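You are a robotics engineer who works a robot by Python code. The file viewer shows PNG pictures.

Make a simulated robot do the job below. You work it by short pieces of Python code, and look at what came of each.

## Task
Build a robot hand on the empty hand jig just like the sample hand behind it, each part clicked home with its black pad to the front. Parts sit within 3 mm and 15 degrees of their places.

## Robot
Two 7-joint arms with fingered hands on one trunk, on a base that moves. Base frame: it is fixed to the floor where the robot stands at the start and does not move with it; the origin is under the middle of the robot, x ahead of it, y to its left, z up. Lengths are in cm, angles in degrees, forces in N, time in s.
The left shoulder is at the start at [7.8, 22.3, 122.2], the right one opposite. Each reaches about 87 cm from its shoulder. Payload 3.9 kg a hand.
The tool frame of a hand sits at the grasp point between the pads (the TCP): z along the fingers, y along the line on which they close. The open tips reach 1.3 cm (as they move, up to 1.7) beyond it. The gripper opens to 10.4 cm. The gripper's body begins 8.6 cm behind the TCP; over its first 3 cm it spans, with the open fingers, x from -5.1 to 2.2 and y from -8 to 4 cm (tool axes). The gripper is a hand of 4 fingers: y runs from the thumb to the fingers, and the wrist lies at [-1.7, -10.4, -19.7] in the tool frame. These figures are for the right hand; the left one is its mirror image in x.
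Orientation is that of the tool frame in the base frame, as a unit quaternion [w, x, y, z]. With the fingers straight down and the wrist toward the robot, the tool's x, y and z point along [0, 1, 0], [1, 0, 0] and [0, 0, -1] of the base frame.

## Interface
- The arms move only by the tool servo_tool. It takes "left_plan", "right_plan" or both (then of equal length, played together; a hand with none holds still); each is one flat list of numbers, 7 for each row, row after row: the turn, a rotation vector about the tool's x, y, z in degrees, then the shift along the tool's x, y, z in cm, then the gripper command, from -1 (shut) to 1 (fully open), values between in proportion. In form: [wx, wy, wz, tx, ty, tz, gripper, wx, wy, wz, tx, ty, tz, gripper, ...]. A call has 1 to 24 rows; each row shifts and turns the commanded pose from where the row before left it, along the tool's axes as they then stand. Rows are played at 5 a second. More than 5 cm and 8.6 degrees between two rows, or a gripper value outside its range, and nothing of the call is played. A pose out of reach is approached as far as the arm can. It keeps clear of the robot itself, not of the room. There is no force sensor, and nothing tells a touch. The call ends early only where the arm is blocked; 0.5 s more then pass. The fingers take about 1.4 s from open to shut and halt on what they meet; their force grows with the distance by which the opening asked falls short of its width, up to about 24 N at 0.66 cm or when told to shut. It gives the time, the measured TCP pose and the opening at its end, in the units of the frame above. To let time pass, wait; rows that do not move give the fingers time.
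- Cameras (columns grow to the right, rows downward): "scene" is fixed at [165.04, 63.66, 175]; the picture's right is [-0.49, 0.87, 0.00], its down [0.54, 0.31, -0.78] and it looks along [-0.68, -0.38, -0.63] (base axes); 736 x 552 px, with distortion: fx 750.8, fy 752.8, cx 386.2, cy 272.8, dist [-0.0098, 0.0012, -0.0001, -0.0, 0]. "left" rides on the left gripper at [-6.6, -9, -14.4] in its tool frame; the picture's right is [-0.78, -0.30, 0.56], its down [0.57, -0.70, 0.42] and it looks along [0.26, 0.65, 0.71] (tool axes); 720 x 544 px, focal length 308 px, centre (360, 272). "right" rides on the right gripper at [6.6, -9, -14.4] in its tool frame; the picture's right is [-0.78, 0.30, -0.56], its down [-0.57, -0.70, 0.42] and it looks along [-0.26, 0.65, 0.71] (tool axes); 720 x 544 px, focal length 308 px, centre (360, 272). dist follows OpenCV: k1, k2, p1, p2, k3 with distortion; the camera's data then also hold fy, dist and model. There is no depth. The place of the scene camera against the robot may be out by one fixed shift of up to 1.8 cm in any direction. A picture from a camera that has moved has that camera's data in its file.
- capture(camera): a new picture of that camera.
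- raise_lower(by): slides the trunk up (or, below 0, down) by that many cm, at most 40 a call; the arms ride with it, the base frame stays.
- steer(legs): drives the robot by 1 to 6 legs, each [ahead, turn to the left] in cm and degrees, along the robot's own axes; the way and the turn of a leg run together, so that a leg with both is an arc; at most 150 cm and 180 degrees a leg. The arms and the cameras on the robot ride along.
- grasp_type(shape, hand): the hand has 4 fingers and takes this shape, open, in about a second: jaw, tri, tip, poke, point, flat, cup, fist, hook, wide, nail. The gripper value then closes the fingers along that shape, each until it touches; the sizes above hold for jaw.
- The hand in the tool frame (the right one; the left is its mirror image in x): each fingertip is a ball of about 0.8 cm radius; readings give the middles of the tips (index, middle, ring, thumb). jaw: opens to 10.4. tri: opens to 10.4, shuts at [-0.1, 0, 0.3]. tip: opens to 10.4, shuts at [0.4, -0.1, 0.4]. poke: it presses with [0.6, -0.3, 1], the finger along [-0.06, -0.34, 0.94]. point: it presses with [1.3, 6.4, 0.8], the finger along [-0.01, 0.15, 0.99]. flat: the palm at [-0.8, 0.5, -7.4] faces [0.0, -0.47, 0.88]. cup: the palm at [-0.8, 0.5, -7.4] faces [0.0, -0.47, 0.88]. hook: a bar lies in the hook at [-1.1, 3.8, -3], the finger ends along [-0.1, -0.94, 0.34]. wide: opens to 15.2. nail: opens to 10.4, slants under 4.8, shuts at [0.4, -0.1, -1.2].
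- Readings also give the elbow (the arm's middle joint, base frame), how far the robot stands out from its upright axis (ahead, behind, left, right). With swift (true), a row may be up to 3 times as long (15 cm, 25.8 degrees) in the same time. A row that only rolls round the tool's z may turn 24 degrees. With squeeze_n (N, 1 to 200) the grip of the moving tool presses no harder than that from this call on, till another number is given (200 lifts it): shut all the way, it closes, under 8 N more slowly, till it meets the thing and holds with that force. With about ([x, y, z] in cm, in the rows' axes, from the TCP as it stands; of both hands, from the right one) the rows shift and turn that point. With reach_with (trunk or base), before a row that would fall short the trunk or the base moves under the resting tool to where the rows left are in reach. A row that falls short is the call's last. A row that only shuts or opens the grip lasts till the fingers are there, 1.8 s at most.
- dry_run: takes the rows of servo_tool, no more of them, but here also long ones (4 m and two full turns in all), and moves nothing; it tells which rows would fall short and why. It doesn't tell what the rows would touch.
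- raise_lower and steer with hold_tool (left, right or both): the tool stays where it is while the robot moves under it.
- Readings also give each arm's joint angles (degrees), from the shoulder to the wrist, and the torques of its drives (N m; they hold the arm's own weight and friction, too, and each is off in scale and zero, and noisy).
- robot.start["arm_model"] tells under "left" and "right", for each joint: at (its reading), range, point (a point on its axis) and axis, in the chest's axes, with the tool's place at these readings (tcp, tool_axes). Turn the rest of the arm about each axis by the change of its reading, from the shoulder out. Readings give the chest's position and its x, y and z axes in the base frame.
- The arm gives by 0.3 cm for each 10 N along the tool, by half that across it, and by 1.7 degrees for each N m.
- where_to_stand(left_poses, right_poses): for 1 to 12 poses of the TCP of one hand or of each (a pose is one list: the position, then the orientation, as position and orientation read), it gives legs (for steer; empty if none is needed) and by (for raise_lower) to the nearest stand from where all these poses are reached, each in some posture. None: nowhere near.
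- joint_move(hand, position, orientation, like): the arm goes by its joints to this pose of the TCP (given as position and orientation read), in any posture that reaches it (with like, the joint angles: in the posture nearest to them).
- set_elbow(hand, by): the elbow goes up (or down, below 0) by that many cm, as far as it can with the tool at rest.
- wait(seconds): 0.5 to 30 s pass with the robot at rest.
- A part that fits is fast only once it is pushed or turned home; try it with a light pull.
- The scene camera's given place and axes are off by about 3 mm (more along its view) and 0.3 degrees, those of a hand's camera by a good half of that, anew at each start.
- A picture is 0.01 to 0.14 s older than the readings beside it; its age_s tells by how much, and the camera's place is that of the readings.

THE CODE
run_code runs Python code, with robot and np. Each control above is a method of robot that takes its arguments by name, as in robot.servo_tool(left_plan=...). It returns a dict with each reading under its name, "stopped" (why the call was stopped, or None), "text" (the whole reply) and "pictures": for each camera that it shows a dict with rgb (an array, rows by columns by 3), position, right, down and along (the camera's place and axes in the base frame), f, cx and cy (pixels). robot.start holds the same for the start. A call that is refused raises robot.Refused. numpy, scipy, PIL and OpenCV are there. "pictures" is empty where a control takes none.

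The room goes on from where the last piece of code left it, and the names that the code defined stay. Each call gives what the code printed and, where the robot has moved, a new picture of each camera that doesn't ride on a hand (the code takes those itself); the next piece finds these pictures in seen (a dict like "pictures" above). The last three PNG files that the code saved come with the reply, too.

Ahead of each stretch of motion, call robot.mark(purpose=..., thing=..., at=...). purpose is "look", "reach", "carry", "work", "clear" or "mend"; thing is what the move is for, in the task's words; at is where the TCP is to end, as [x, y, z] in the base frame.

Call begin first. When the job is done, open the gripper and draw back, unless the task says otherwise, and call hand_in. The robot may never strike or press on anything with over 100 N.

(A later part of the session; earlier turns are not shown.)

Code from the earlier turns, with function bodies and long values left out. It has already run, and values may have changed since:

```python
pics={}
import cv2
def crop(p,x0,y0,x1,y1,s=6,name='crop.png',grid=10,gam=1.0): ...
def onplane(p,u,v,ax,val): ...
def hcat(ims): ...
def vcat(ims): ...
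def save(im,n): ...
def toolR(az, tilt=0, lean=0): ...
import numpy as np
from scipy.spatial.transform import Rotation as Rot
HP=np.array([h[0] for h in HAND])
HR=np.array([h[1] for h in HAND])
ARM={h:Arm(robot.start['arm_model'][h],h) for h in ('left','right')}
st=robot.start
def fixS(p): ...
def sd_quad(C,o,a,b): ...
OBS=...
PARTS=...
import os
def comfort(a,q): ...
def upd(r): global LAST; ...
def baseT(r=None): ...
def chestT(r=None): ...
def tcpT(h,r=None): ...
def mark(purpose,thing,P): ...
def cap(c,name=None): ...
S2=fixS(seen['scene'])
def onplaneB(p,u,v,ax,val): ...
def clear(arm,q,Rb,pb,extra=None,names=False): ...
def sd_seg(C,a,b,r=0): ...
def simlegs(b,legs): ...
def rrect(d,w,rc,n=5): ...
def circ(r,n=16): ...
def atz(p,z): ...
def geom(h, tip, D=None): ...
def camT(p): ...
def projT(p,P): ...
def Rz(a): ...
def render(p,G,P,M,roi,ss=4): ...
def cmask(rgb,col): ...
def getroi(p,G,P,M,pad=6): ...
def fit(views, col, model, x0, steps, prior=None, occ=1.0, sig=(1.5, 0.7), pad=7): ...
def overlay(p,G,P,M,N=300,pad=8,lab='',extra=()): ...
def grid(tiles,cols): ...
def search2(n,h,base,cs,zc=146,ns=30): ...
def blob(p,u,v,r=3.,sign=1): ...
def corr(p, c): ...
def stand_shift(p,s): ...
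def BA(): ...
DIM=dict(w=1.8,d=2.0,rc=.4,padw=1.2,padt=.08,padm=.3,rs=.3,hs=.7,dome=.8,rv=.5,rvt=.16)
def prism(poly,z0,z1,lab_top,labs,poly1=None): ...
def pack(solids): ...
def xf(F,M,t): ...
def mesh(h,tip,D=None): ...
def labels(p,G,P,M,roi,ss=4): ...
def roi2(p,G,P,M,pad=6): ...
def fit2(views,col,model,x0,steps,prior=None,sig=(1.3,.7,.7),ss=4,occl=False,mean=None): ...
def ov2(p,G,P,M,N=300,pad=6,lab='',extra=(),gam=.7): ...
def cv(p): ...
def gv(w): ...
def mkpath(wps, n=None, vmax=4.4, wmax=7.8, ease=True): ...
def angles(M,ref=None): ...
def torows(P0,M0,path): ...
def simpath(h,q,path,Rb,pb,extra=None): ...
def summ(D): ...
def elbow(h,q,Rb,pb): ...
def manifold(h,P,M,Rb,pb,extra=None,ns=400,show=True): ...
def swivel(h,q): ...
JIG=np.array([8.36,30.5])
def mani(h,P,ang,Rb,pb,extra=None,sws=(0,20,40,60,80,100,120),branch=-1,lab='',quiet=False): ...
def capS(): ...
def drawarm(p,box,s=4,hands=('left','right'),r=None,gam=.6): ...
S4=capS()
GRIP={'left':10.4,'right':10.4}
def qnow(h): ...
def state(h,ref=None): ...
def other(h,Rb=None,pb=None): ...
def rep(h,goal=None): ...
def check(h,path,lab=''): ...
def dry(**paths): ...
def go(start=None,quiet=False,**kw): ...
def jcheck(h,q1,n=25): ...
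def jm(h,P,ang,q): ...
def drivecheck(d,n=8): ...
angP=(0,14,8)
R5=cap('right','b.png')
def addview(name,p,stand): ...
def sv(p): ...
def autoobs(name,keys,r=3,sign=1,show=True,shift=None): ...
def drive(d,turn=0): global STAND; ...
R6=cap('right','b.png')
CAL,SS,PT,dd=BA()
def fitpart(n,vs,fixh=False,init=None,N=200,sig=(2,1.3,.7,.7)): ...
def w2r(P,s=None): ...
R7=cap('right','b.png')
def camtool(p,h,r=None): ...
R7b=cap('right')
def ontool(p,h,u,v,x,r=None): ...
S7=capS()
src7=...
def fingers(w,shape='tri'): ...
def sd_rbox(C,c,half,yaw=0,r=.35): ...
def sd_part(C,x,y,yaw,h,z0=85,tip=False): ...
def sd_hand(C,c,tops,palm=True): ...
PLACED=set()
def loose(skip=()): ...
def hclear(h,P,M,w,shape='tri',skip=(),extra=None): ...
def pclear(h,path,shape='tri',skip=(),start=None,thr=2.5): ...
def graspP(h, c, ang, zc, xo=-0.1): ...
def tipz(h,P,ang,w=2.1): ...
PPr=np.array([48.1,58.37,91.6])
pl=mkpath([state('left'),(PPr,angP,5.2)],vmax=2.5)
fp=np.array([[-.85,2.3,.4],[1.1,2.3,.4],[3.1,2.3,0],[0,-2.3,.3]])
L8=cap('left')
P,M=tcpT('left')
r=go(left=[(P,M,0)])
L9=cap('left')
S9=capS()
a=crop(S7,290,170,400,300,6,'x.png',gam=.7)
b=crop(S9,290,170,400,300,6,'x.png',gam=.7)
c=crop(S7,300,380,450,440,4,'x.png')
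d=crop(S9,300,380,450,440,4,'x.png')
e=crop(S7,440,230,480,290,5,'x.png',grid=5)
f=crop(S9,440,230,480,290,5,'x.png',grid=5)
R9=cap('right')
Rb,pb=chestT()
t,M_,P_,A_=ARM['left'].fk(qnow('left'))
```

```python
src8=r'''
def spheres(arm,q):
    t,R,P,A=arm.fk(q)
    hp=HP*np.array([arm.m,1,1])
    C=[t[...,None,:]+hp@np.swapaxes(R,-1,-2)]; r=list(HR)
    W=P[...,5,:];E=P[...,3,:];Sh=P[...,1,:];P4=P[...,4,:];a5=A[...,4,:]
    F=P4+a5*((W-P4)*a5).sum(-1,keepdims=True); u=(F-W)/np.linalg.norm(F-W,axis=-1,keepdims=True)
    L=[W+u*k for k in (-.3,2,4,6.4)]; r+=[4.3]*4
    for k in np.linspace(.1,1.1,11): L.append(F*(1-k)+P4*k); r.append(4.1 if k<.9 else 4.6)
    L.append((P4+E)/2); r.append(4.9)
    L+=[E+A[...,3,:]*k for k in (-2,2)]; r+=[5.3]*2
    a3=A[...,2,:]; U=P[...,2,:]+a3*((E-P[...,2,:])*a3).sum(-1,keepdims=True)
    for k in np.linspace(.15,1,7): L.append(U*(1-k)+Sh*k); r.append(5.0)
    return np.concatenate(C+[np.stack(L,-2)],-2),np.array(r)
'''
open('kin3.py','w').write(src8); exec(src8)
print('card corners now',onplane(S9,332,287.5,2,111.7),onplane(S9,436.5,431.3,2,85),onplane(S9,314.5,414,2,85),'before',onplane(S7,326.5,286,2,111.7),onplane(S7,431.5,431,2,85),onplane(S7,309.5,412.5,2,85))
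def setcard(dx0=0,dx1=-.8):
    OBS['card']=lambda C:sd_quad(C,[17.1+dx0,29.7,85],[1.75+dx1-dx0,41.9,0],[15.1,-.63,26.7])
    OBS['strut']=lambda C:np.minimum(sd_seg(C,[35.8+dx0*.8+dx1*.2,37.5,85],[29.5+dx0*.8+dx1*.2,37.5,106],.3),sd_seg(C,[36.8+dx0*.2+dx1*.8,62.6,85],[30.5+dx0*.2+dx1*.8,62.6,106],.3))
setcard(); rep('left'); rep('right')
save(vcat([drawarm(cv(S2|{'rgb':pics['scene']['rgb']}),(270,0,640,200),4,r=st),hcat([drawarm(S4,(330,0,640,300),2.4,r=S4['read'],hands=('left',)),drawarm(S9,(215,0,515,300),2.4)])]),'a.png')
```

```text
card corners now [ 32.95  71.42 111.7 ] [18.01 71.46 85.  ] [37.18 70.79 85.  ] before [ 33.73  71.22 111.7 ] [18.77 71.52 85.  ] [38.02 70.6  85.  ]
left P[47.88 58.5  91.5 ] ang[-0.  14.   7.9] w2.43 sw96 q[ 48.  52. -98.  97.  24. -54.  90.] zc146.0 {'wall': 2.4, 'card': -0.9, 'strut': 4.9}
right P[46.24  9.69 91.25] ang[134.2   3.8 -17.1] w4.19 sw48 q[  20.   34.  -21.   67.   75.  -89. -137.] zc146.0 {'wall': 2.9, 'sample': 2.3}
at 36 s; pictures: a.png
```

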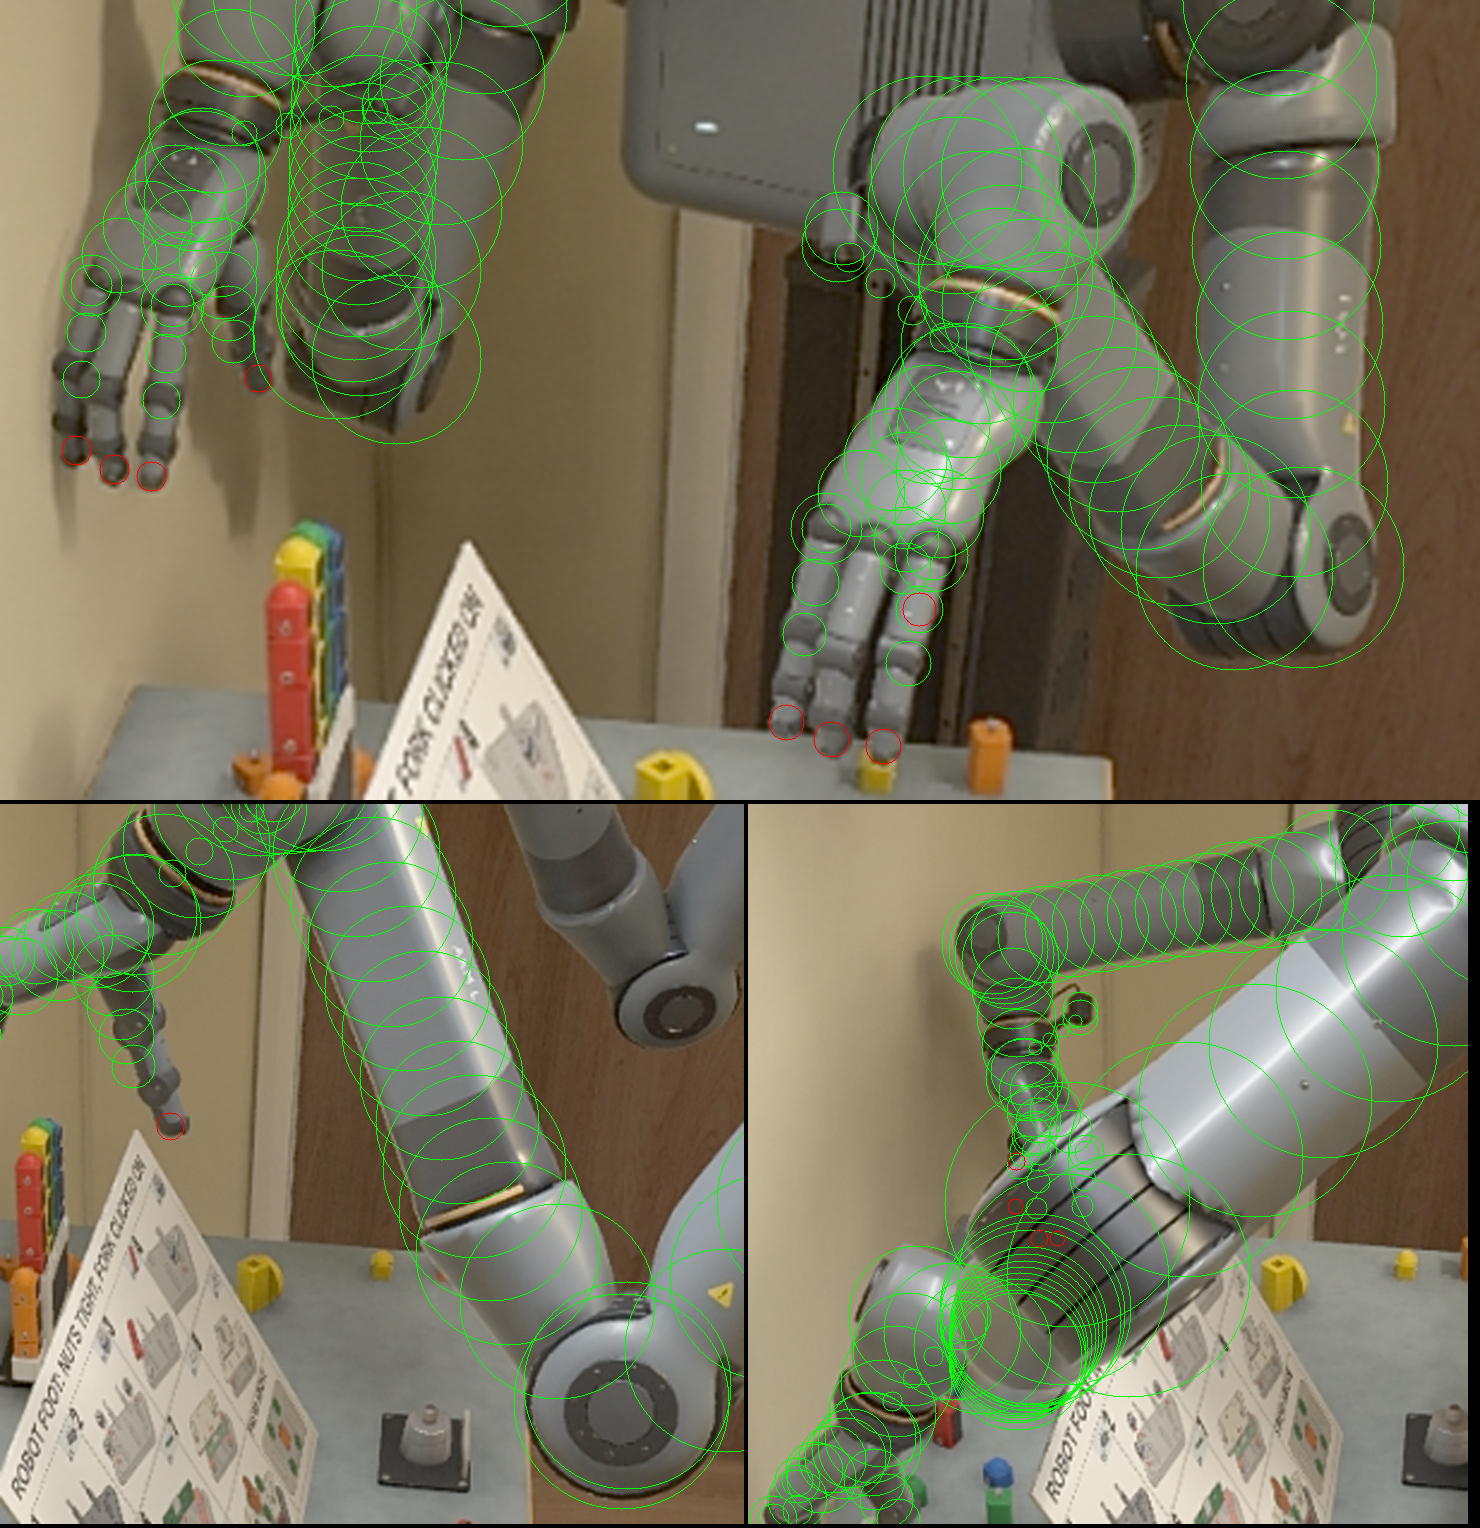

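```python
P,ang,_=state('left')
pl=mkpath([(P,ang,0),(P+[.5,0,2],ang,0),(P+[.6,0,10],ang,0),(P+[0,0,29.5],ang,0)])
Rb,pb=chestT(); qs,es,D=simpath('left',qnow('left'),pl,Rb,pb); print(D['card'].round(1),qs[-1].round(0),pclear('left',[(a,b,2.5) for a,b,c in pl],'jaw',skip=['P']))
mark('carry','palm',pl[-1][0])
r=go(left=pl); print(r['left_fingertips'])
L10=cap('left'); S10=capS()
save(hcat([crop(L9,280,200,560,460,3,'x.png',grid=20,gam=.8),crop(L10,280,200,560,460,3,'x.png',grid=20,gam=.8)]),'a.png')
```

```text
[-0.2  1.7  4.8  8.4 10.9 11.7 13.4 15.2 16.2] [ 72.  80. -82. 134.  59. -75.  78.] {'wall': 1.77}
left P[ 47.59  58.31 120.94] ang[-0.  14.   7.9] w2.35 sw99 q[ 71.  80. -81. 135.  58. -76.  78.] zc146.0 {'wall': 2.6} err[-0.29 -0.19 -0.06] [-0.  0. -0.]
[[-0.93, 1.97, 0.36], [1.07, 2.04, 0.37], [3.05, 1.86, 0.11], [-0.03, -2.05, 0.29]]
at 38 s; pictures: scene, x.png, a.png
```

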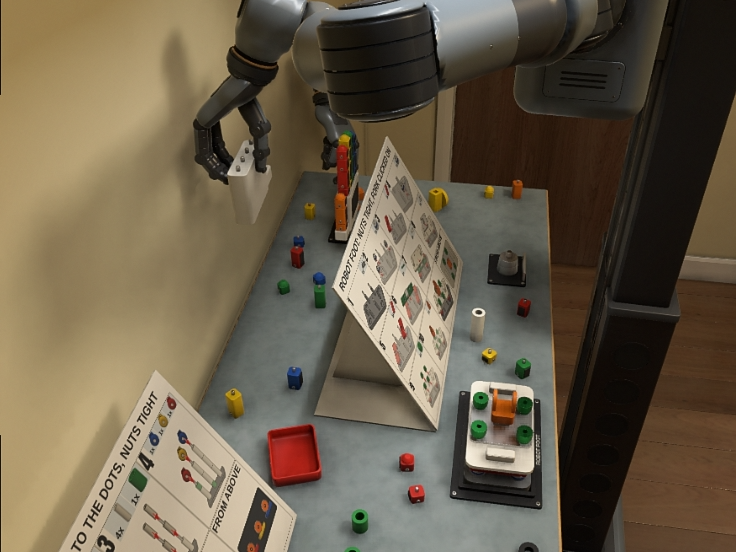

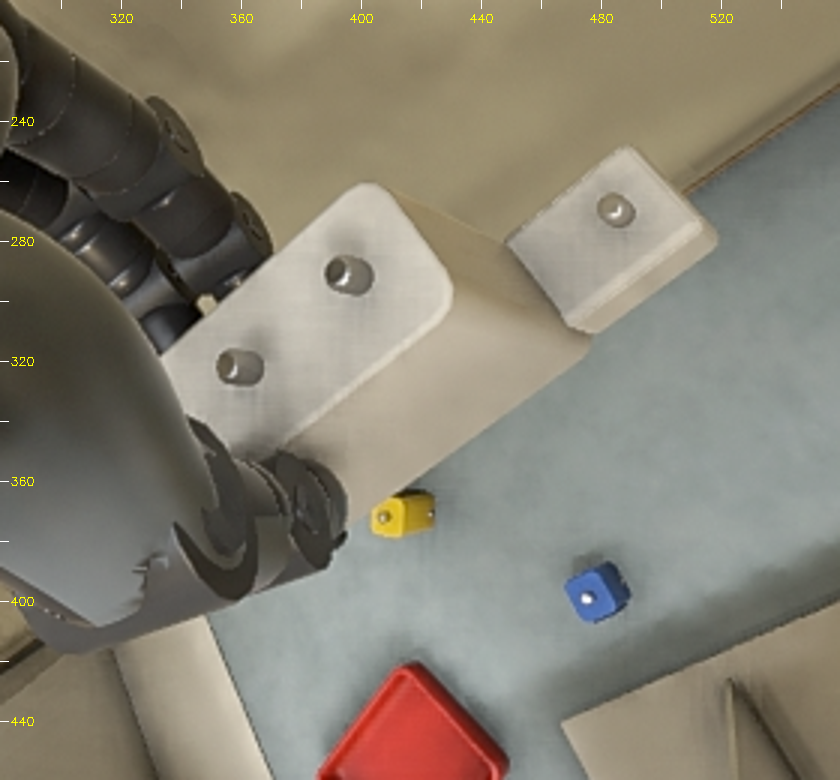

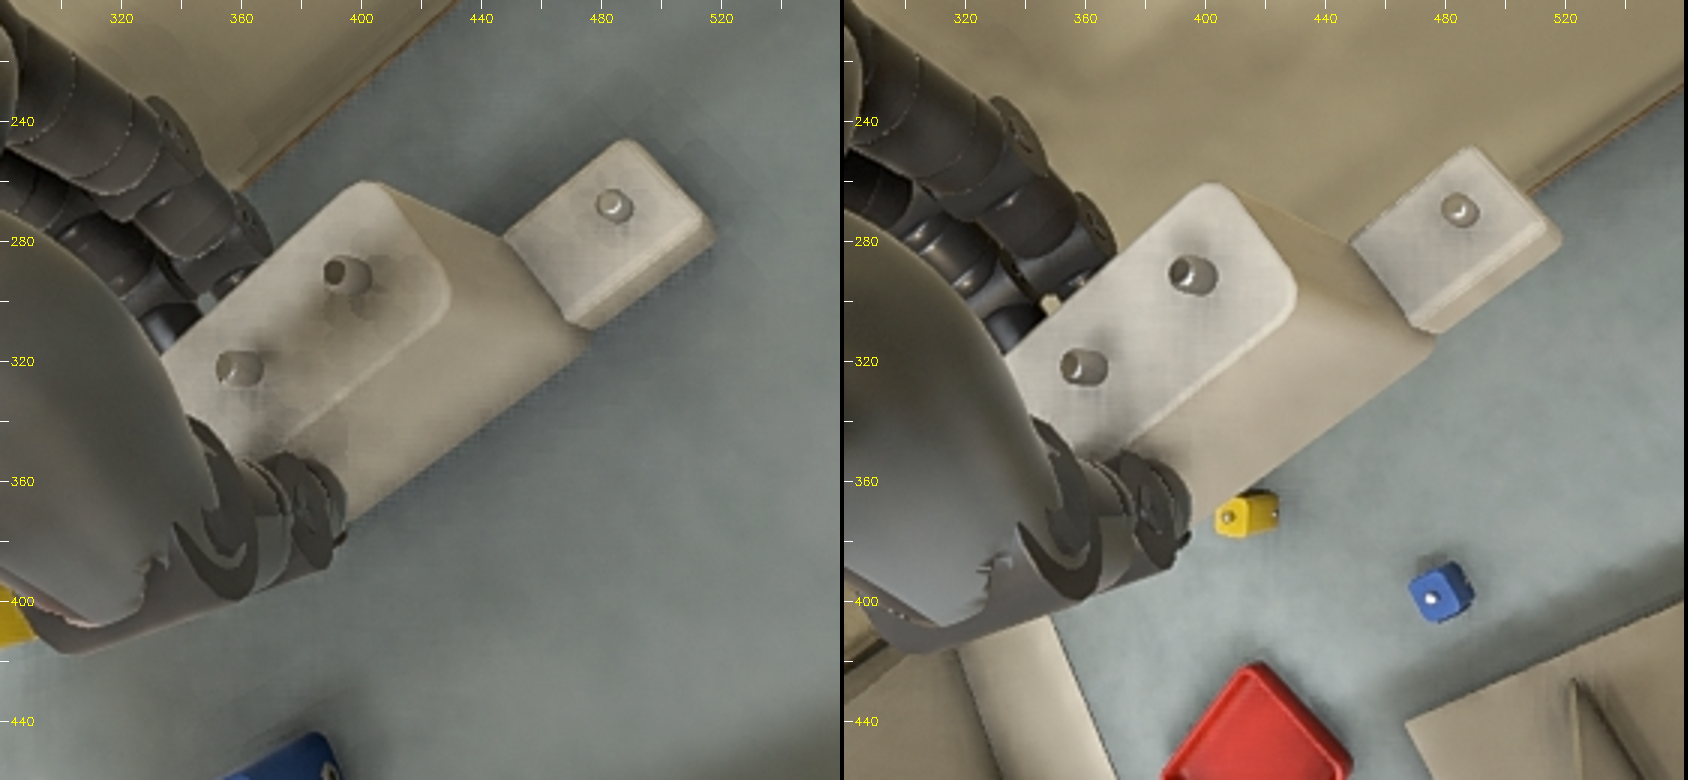

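```python
PLACED.add('P')
angO=(132,-3,-33); Pg=graspP('right',PARTS['O0'],angO,86.05,xo=.4); print(Pg)
mark('reach','orange knuckle',Pg)
r=upd(robot.grasp_type(shape='tip',hand='right')); GRIP['right']=10.4; print(r['right_fingertips'])
P,ang,w=state('right')
pr=mkpath([(P,ang,w),(P+[-1.6,.2,0],(133,1,-24),6),(Pg+[.3,-.5,3.4],angO,3.4)],n=6); check('right',pr); c=pclear('right',pr,'tip',start=(*tcpT('right'),10.4)); print(c)
if min(c.values())>.3:
    r=go(right=pr); print(r['right_fingertips'])
    R10=cap('right'); v,tl=fitpart('O0',[cv(R10)],fixh=True,N=400)
    save(hcat([crop(R10,240,200,460,420,4,'x.png',gam=.6),tl[0]]),'a.png')
```

```text
[41.65 13.38 86.58]
[[1.29, 5.83, 0.31], [-1.07, -0.26, -4.47], [-2.95, -0.68, -5.38], [0.02, -5.91, 0.2]]
 right 6 rows; ik err 0.01 comfort 21.0 end q [   9.   33.  -14.   71.   85.  -87. -151.] sw 49.0 {'wall': 3.4, 'sample': -0.8}
{'sample': 1.22, 'loose': 1.75}
right P[41.87 12.83 90.  ] ang[131.9  -2.9 -33. ] w3.46 sw49 q[   9.   33.  -14.   72.   85.  -87. -151.] zc146.0 {'sample': -0.7} err[-0.08 -0.05  0.02] [-0.  -0.1 -0.1]
[[0.96, 2.03, 0.44], [-1.13, -0.3, -4.6], [-2.95, -0.68, -5.38], [0.03, -2.6, 0.23]]
O0 [ 40.9   13.82 -38.86   1.6 ] dev 0.0 100.4
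at 41 s; pictures: scene, x.png, a.png
```

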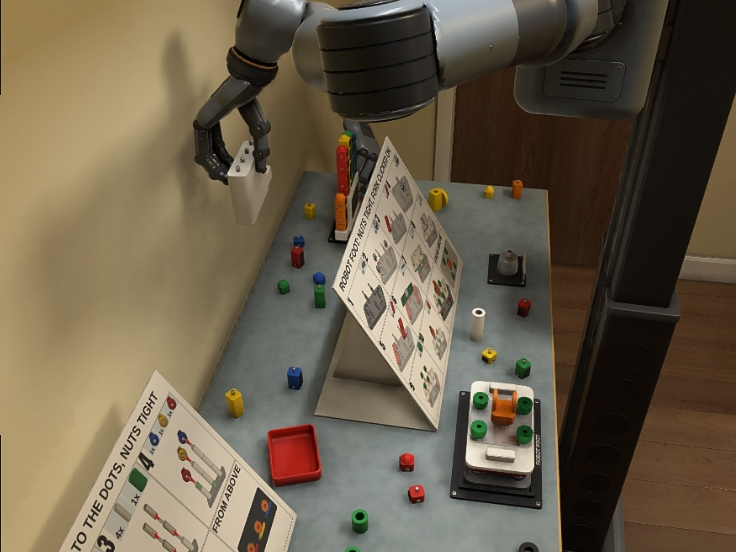

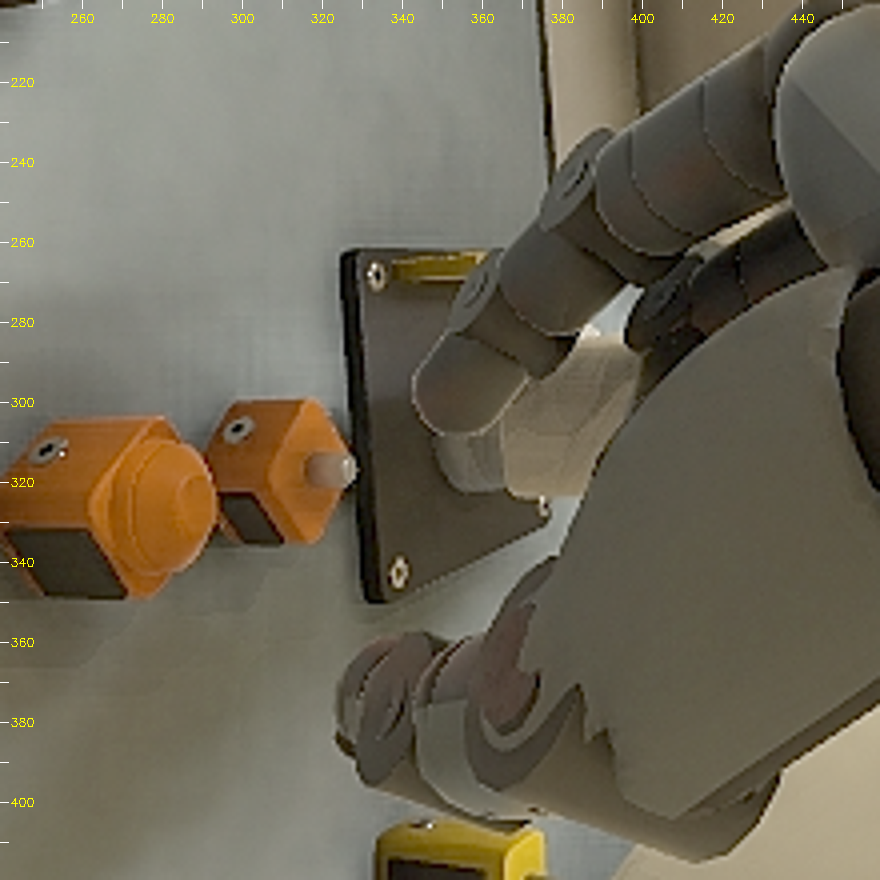

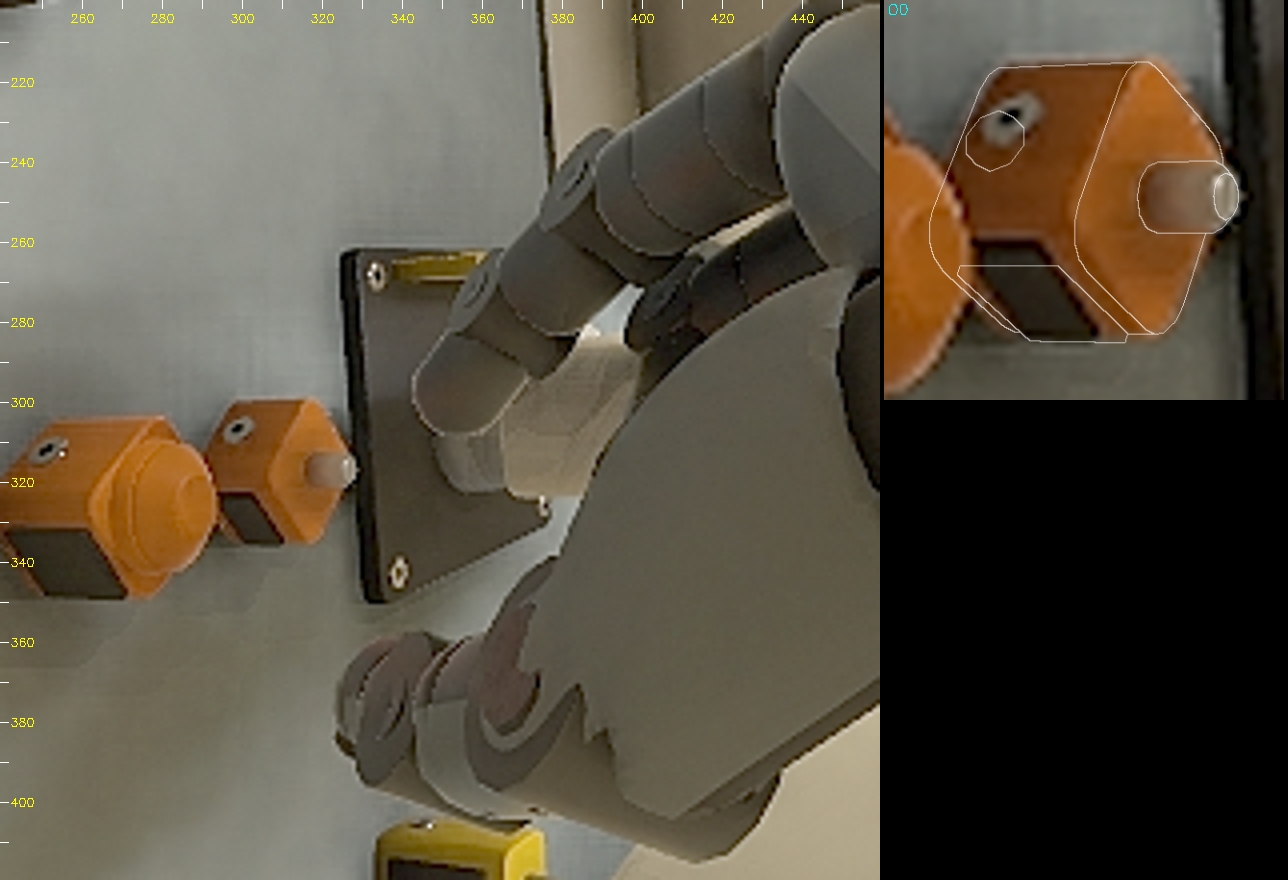

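```python
HP=HP[:-6]; HR=HR[:-6]
src7=src7.replace('k=len(HP)-6','k=len(HP)'); _sv=(set(PLACED),dict(OBS)); exec(src7); PLACED|=_sv[0]; OBS.update(_sv[1])
def occmask(p,items,dil=2):
    Hh,W=p['rgb'].shape[:2]; m=np.zeros((Hh,W),np.uint8)
    for G,P,M in items: m|=(labels(p,G,P,M,(0,0,W,Hh),1)>0).astype(np.uint8)
    q=dict(p); q['occ']=cv2.dilate(m,np.ones((2*dil+1,2*dil+1))).astype(float); return q
p=cv(R10)
for k,uv in [('sfr',(333.5,268.3)),('sbr',(339.2,342.3))]: print(k,onplane(p,*uv,2,85.55),w2r(PT[k]))
v3,tl3=fitpart('O3',[p],fixh=True,N=400)
po=occmask(p,[(mesh(2.1,True),np.r_[v3[:2],85],Rz(v3[2]))])
v,tl=fitpart('O0',[po],fixh=True,N=400,init=(41.3,13.5,-49))
v2,tl2=fitpart('O0',[po,cv(R7)],fixh=False,N=400,init=(41.4,13.4,-49)); print(v2)
save(hcat(tl3+tl+tl2),'a.png'); print(camT(p))
```

```text
sfr [37.59 18.17 85.55] [37.67 18.1  85.51]
sbr [43.6  18.21 85.55] [43.66 18.01 85.66]
O3 [ 40.68   9.36 -49.19   2.1 ] dev 0.0 79.8
O0 [ 40.9   13.81 -48.43   1.6 ] dev 0.0 36.9
O0 [ 41.21  13.52 -49.38   1.63] dev 0.32 79.1
[ 41.21  13.52 -49.38   1.63  -0.32   0.22   0.32  -0.22]
[38.39 -3.53 98.11]
at 41 s; pictures: a.png
```

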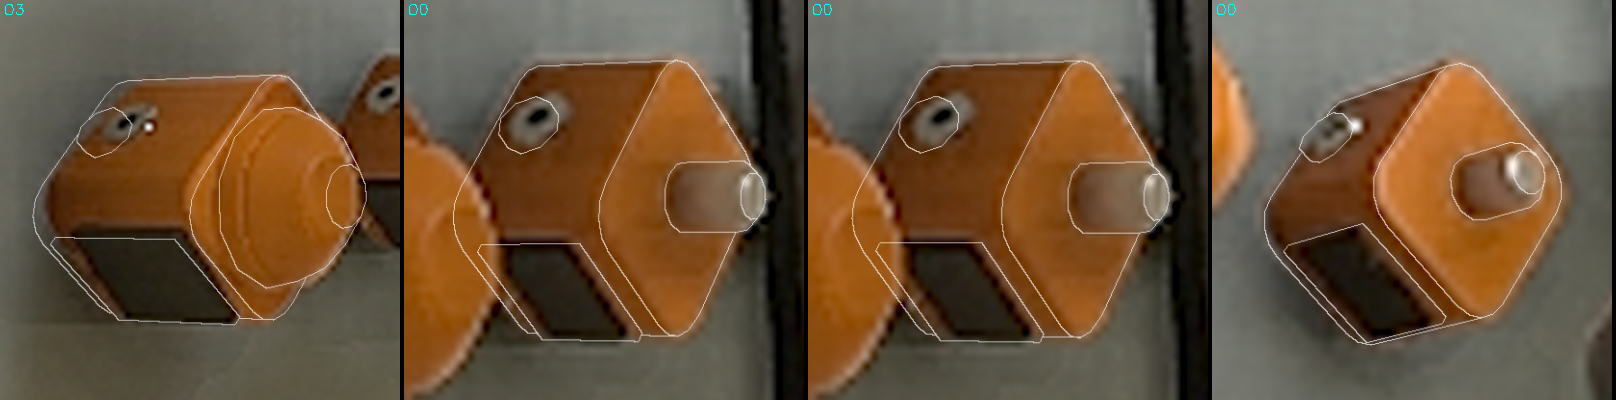

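```python
v,tl=fitpart('O0',[cv(R9)],fixh=True,N=300,init=(41.1,13.6,-49))
v,tl2=fitpart('O0',[cv(R7b)],fixh=True,N=300,init=(41.3,13.4,-49))
v,tl3=fitpart('G0',[cv(R7)],fixh=True,N=300)
# dimensions from close views of knuckles
keys=['w','d','rc','padw','padt','padm','rs','hs','rv','rvt']
vs=[po,cv(R9),cv(R7),sv(R5),sv(R6)]
def fitdims(vs,col,inits,h,tip=False,keys=keys):
    def model(v,i):
        D=dict(DIM); D.update({k:round(float(x),4) for k,x in zip(keys,v[1:])}); o=1+len(keys)+3*i
        return mesh(v[0],tip,D),np.array([v[o],v[o+1],85]),Rz(v[o+2])
    x0=[h]+[DIM[k] for k in keys]+[x for i in inits for x in i]
    v,c=fit2(vs,col,model,x0,[.04]*(1+len(keys))+[.04,.04,2]*len(vs),prior=[1]*(1+len(keys))+[0,0,0]*len(vs),sig=(1,.7,.6),ss=6)
    print('h',v[0].round(2),{k:float(round(x,2)) for k,x in zip(keys,v[1:])},round(c,1)); return [ov2(p,*model(v,i),N=300,pad=4) for i,p in enumerate(vs)]
t1=fitdims([po,cv(R9)],'O',[(40.9,13.8,-49),(40.95,13.8,-49)],1.55)
t2=fitdims([cv(R7),sv(R6)],'G',[(32.1,4.5,-86),(32.34,4.45,-86)],1.55)
t3=fitdims([sv(R5)],'O',[(6.92,3.85,-78)],3.6)
save(grid(tl+tl2+tl3+t1+t2+t3,4),'a.png')
```

```text
O0 [ 41.    13.75 -49.44   1.6 ] dev 0.0 33.3
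O0 [ 41.52  13.32 -49.35   1.6 ] dev 0.0 38.2
G0 [ 32.12   4.55 -85.63   1.6 ] dev 0.0 92.5
h 1.63 {'w': 1.86, 'd': 1.94, 'rc': 0.4, 'padw': 1.15, 'padt': 0.21, 'padm': 0.46, 'rs': 0.37, 'hs': 0.66, 'rv': 0.63, 'rvt': 0.11} 65.3
h 1.73 {'w': 1.83, 'd': 1.91, 'rc': 0.34, 'padw': 1.17, 'padt': 0.16, 'padm': 0.5, 'rs': 0.29, 'hs': 0.62, 'rv': 0.63, 'rvt': 0.09} 89.0
h 3.66 {'w': 1.84, 'd': 1.94, 'rc': 0.36, 'padw': 1.17, 'padt': 0.15, 'padm': 0.44, 'rs': 0.3, 'hs': 0.65, 'rv': 0.86, 'rvt': 0.35} 62.6
at 41 s; pictures: a.png
```

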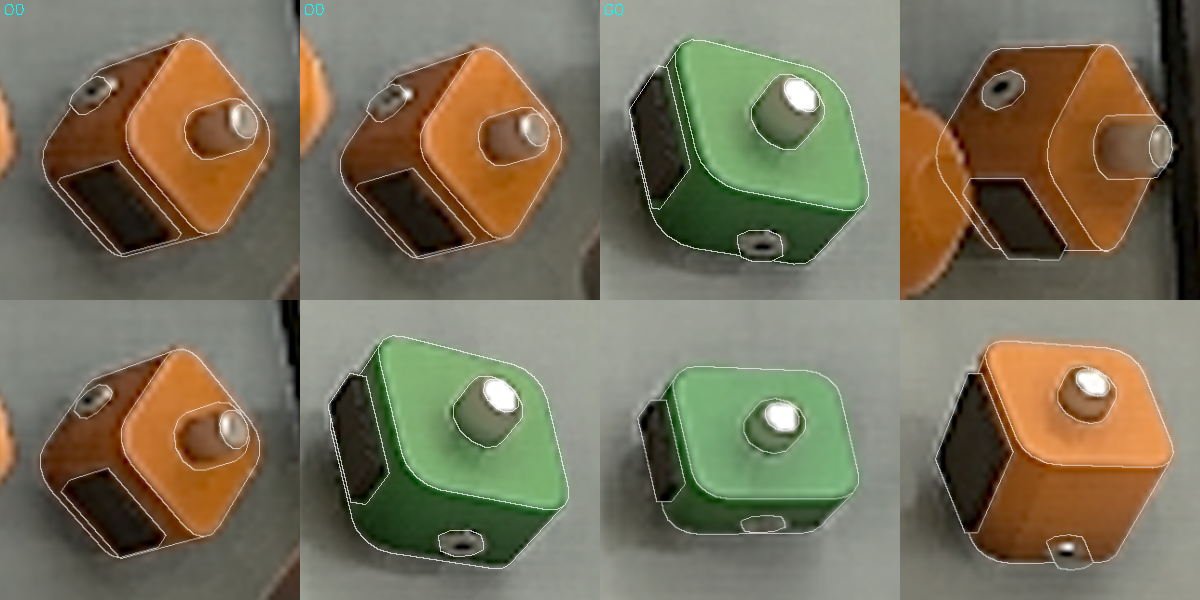

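```python
DIM.update(w=1.83,d=1.92,rc=.36,padw=1.16,padt=.14,padm=.4,rs=.3,hs=.64,rv=.62,rvt=.1)
v,tl=fitpart('O0',[po,cv(R9)],fixh=True,init=(40.95,13.8,-49)); PARTS['O0']=(v[0]+v[4]*.5,v[1]+v[5]*.5,v[2],86.2)
PARTS['O3']=(40.78,9.4,-55.6,86.2)
_f0=fingers
def fingers(w,shape='tri'):
    if shape!='tip': return _f0(w,shape)
    p,r=_f0(w-.4,'tip'); p=p.copy(); p[:6,1]-=.3; p[:6,0]+=.1; p[-9:-5,1]-=.28; return p,r
def tipgrasp(h,c,az,lean,zc,tilt=0):
    m=ARM[h].m; cdir=np.array([.85*m,3.6,.17]); cdir/=np.linalg.norm(cdir); Rc=Rot.align_vectors([[0,1,0]],[cdir])[0].as_matrix()
    M=toolR(az,tilt,lean)@Rc; return np.array([c[0],c[1],zc])-M@np.array([.45*m,-.25,.36]),M
az=PARTS['O0'][2]+180; c0=np.array(PARTS['O0'][:2])+.07*np.array([np.cos(np.radians(az+180)),np.sin(np.radians(az+180))])
for tl_ in (0,-5):
  for ln in (-30,-36,-42,-48):
    P,M=tipgrasp('right',c0,az,ln,86.0,tl_); D=hclear('right',P,M,3.4,'tip',skip=['O0']); print(tl_,ln,angles(M).round(1),P,{k:round(v,2) for k,v in D.items() if v<2.5})
```

```text
O0 [ 40.95  13.79 -49.51   1.6 ] dev 0.05 66.6
0 -30 [115.3 -10.2 -28.8] [41.07 14.   86.57] {'table': 0.03, 'sample': 0.31, 'loose': -0.19}
0 -36 [114.3 -12.1 -34.6] [41.03 13.96 86.59] {'table': 0.03, 'sample': 0.69, 'loose': -0.49}
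0 -42 [113.  -14.3 -40.3] [40.98 13.92 86.6 ] {'table': 0.03, 'sample': 1.05, 'loose': -0.79}
0 -48 [111.2 -16.9 -46. ] [40.93 13.88 86.61] {'table': 0.02, 'sample': 1.25, 'loose': -1.07}
-5 -30 [115.6 -14.9 -27.7] [41.09 13.97 86.57] {'table': -0.15, 'sample': 0.6, 'loose': -0.2}
-5 -36 [114.6 -16.8 -33.5] [41.04 13.93 86.6 ] {'table': -0.14, 'sample': 0.96, 'loose': -0.46}
-5 -42 [113.4 -18.9 -39.2] [41.   13.89 86.61] {'table': -0.13, 'sample': 1.33, 'loose': -0.71}
-5 -48 [111.7 -21.4 -44.9] [40.95 13.85 86.62] {'table': -0.11, 'sample': 1.39, 'loose': -1.01}
at 41 s; pictures: none, as the robot has not moved
```

```python
res_=[]
for da in (0,4,8,12):
 for tl_ in (4,0,-4,-8):
  for ln in (-18,-24,-30,-36):
    P,M=tipgrasp('right',c0,az+da,ln,86.05,tl_); D=hclear('right',P,M,3.2,'tip',skip=['O0'])
    res_.append((round(min(D['sample'],D['loose']+.2),2),da,tl_,ln,round(D['sample'],2),round(D['loose'],2),round(D['table'],2)))
for x in sorted(res_)[::-1][:12]: print(x)
save(hcat([crop(R10,320,340,440,420,6,'x.png',gam=.5)]),'a.png')
```

```text
(0.6, 12, -8, -30, 0.6, 0.56, -0.18)
(0.53, 8, -8, -30, 0.64, 0.33, -0.18)
(0.46, 8, -4, -30, 0.46, 0.26, -0.04)
(0.45, 12, -8, -36, 1.04, 0.25, -0.16)
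(0.42, 12, -4, -30, 0.42, 0.49, -0.04)
(0.39, 12, -4, -36, 0.86, 0.19, -0.03)
(0.34, 12, 0, -36, 0.68, 0.14, 0.1)
(0.34, 4, -8, -24, 0.34, 0.32, -0.19)
(0.3, 0, -8, -24, 0.45, 0.1, -0.19)
(0.29, 4, -8, -30, 0.7, 0.09, -0.18)
(0.28, 12, 4, -36, 0.49, 0.08, 0.17)
(0.26, 8, 0, -30, 0.26, 0.22, 0.1)
at 41 s; pictures: x.png, a.png
```

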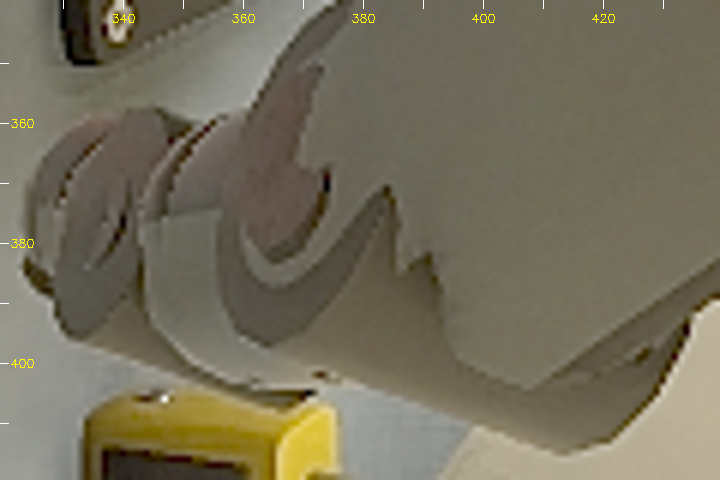

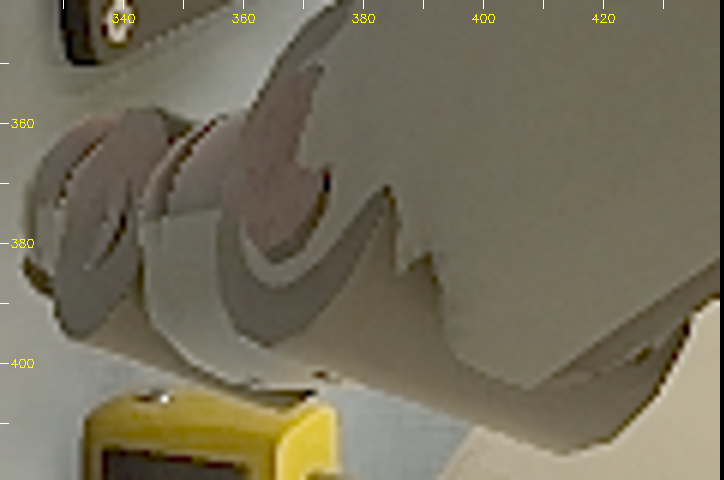

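```python
Pg,Mg=tipgrasp('right',c0,az+7,-31,86.1,-3); ag=angles(Mg); print(Pg,ag)
pr=mkpath([state('right'),(Pg+[.1,-.15,1.9],ag,3.45),(Pg,ag,3.45)],vmax=1.3,wmax=6); check('right',pr); print(pclear('right',pr,'tip',start=(*tcpT('right'),3.4)))
mark('reach','orange knuckle',Pg)
r=go(right=pr)
R11=cap('right'); v,tl=fitpart('O0',[occmask(cv(R11),[(mesh(2.1,True),np.r_[PARTS['O3'][:2],85],Rz(PARTS['O3'][2]))])],fixh=True,N=400,sig=(1,.7))
P,M=tcpT('right'); F=P+np.array(r['right_fingertips'])@M.T; print('tips in part frame',(F[[0,3]]-np.r_[v[:2],85])@Rz(v[2]))
save(hcat([crop(R11,270,230,430,420,4,'x.png',gam=.6),tl[0]]),'a.png')
```

```text
[41.05 13.99 86.68] [122.3  -13.31 -29.1 ]
 right 5 rows; ik err 0.01 comfort 19.0 end q [  16.   28.  -14.   54.   88.  -89. -153.] sw 47.0 {'table': 2.2, 'sample': 0.9}
{'table': 0.02, 'sample': 0.48, 'loose': 0.17}
right P[41.13 13.82 86.84] ang[122.7 -12.8 -29.4] w3.47 sw47 q[  16.   28.  -14.   54.   87.  -89. -152.] zc146.0 {'table': 2.4, 'sample': 0.9} err[ 0.08 -0.17  0.16] [-0.2 -0.4  0.2]
O0 [ 41.07  14.25 -53.39   1.6 ] dev 0.0 35.9
tips in part frame [[-2.05 -0.88  1.57]
 [ 2.89 -0.01  1.13]]
at 43 s; pictures: scene, x.png, a.png
```

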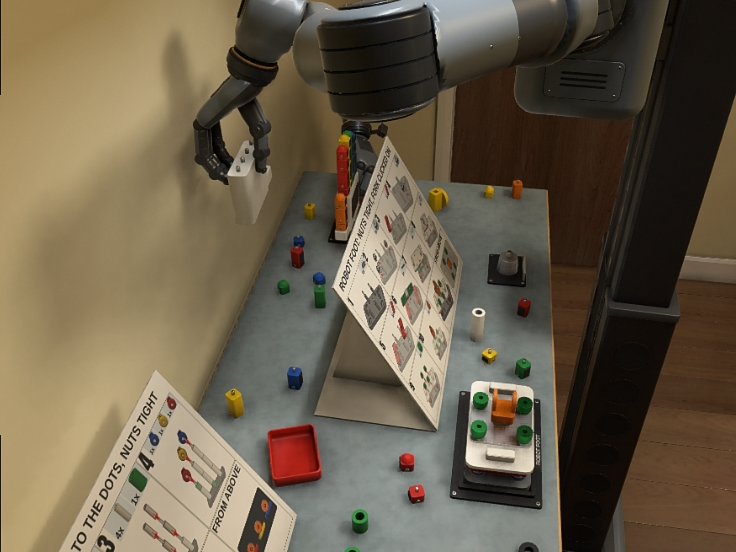

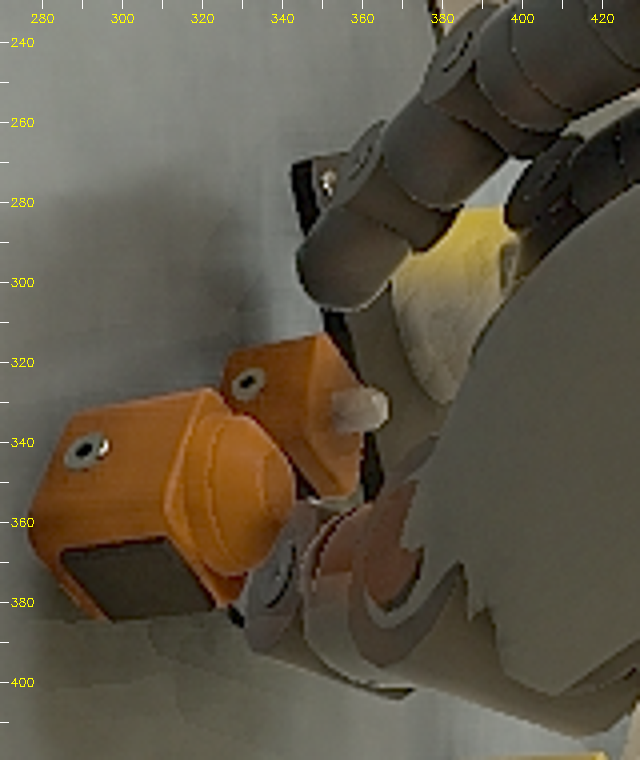

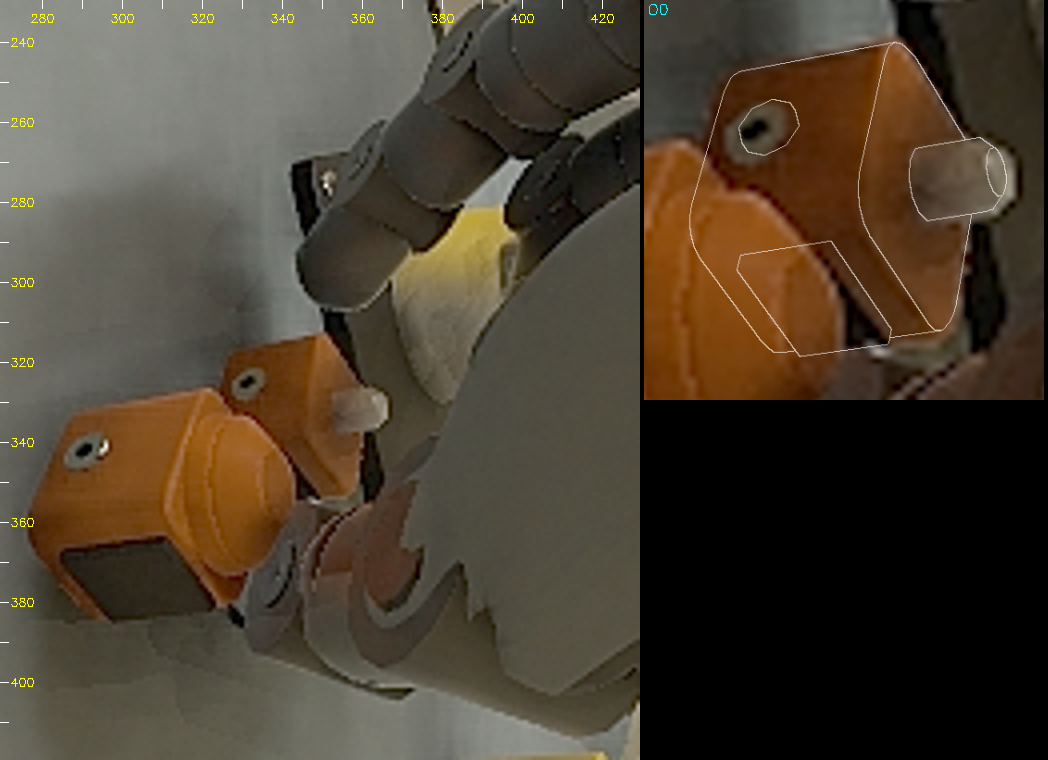

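```python
P,M=tcpT('right')
r=go(right=[(P,M,0)]); print(r['right_fingertips'])
R12=cap('right')
if 1.5<r['right_gripper_width']<2.8:
    P,ang,_=state('right')
    pr=mkpath([(P,ang,0),(P+[0,-.3,2.5],ang,0),(P+[-1,-2.5,8],ang,0),(P+[-2,-4,13],ang+[-8,4,4],0)],vmax=3.2); check('right',pr); print(pclear('right',[(a,b,2.3) for a,b,c in pr],'tip',skip=['O0'],start=(P,M,2.3)))
    mark('carry','orange knuckle',pr[-1][0]); r=go(right=pr); print(r['right_fingertips'])
R13=cap('right')
save(hcat([crop(R12,270,230,430,420,4,'x.png',gam=.6),crop(R13,270,230,430,420,4,'x.png',gam=.6)]),'a.png'); os.remove('x.png')
```

```text
right P[41.06 13.91 86.62] ang[122.5 -13.1 -29.3] w1.77 sw47 q[  16.   28.  -14.   54.   87.  -89. -153.] zc145.8 {'table': 2.2, 'sample': 1.1} err[-0.08  0.08 -0.22] [ 0.1  0.2 -0. ]
[[0.79, 1.43, 0.37], [-1.12, -0.32, -4.82], [-2.99, -0.72, -5.58], [-0.3, -1.51, 0.18]]
 right 6 rows; ik err 0.01 comfort 21.0 end q [  -3.   40.   -2.   96.   91.  -90. -123.] sw 52.0 {'table': 3.9, 'sample': 1.5}
{'table': 0.52, 'sample': 0.6, 'loose': 0.37}
right P[38.85  9.89 99.66] ang[114.5  -9.1 -25.1] w1.69 sw52 q[  -4.   40.   -2.   96.   91.  -90. -123.] zc145.9 {'sample': 5.8} err[-0.21 -0.01  0.04] [-0.1  0.1 -0. ]
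[[0.79, 1.43, 0.37], [-1.15, -0.18, -5.83], [-2.99, -0.37, -6.49], [-0.02, -1.74, 0.33]]
at 46 s; pictures: scene, a.png
```

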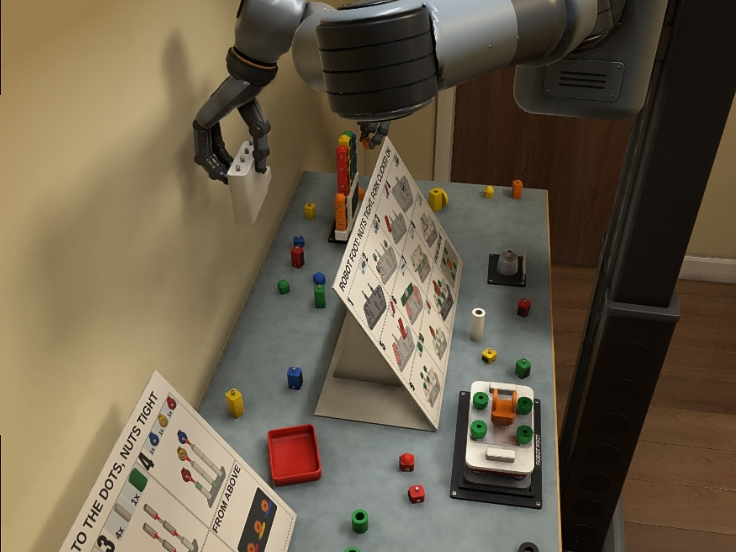

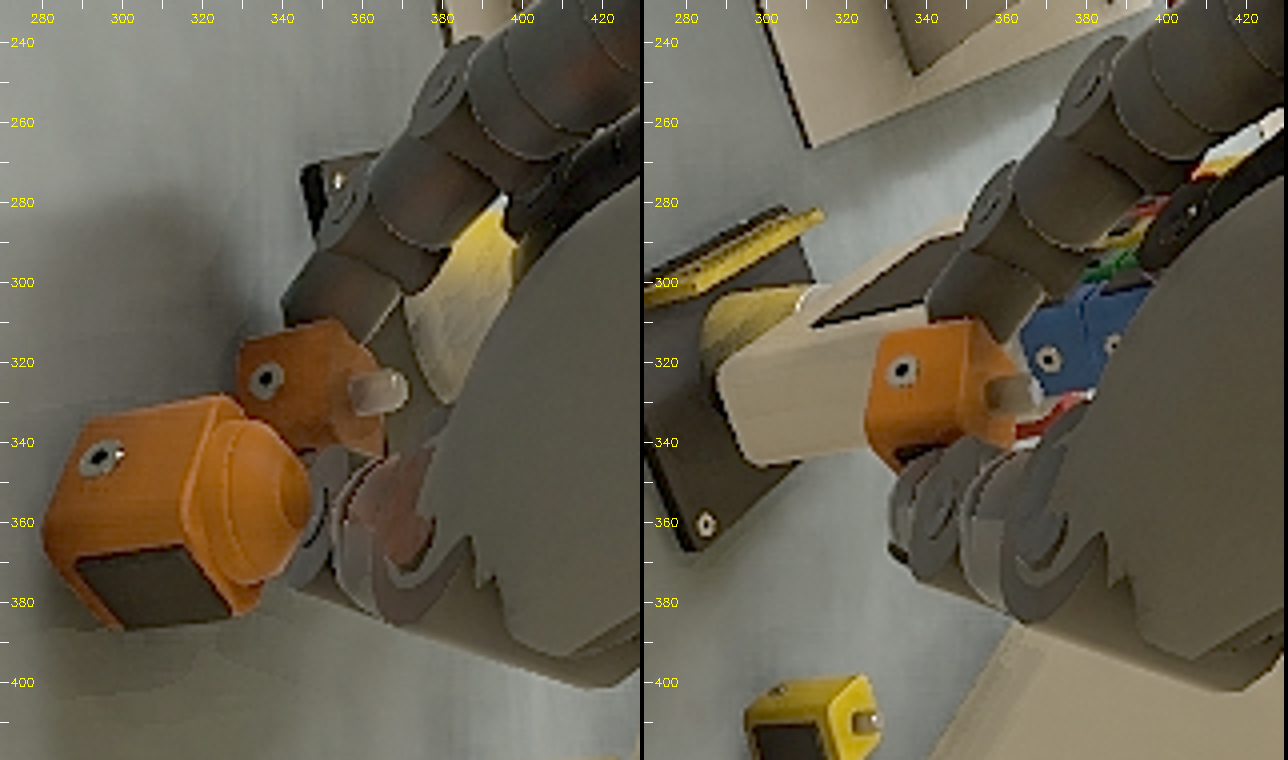

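```python
drivecheck(-20)
mark('carry','palm',[*JIG,96])
drive(-20)
L14=cap('left','a.png'); R14=cap('right','b.png')
```

```text
drive left {'wall': 2.5} tips {}
drive right {'sample': 5.8} tips {'sample': 6.0}
drive None [-20.7  41.7  -2. ] [-20.54  41.56 145.83] -2.01
left P[ 28.7   59.38 120.75] ang[ 0.4 14.3  7.9] w2.34 sw99 q[ 71.  80. -81. 134.  58. -76.  78.] zc145.8 {}
right P[20.17 10.77 99.64] ang[114.7  -9.2 -24.9] w1.81 sw52 q[  -4.   40.   -2.   96.   91.  -90. -123.] zc145.8 {}
at 48 s; pictures: scene, a.png, b.png
```

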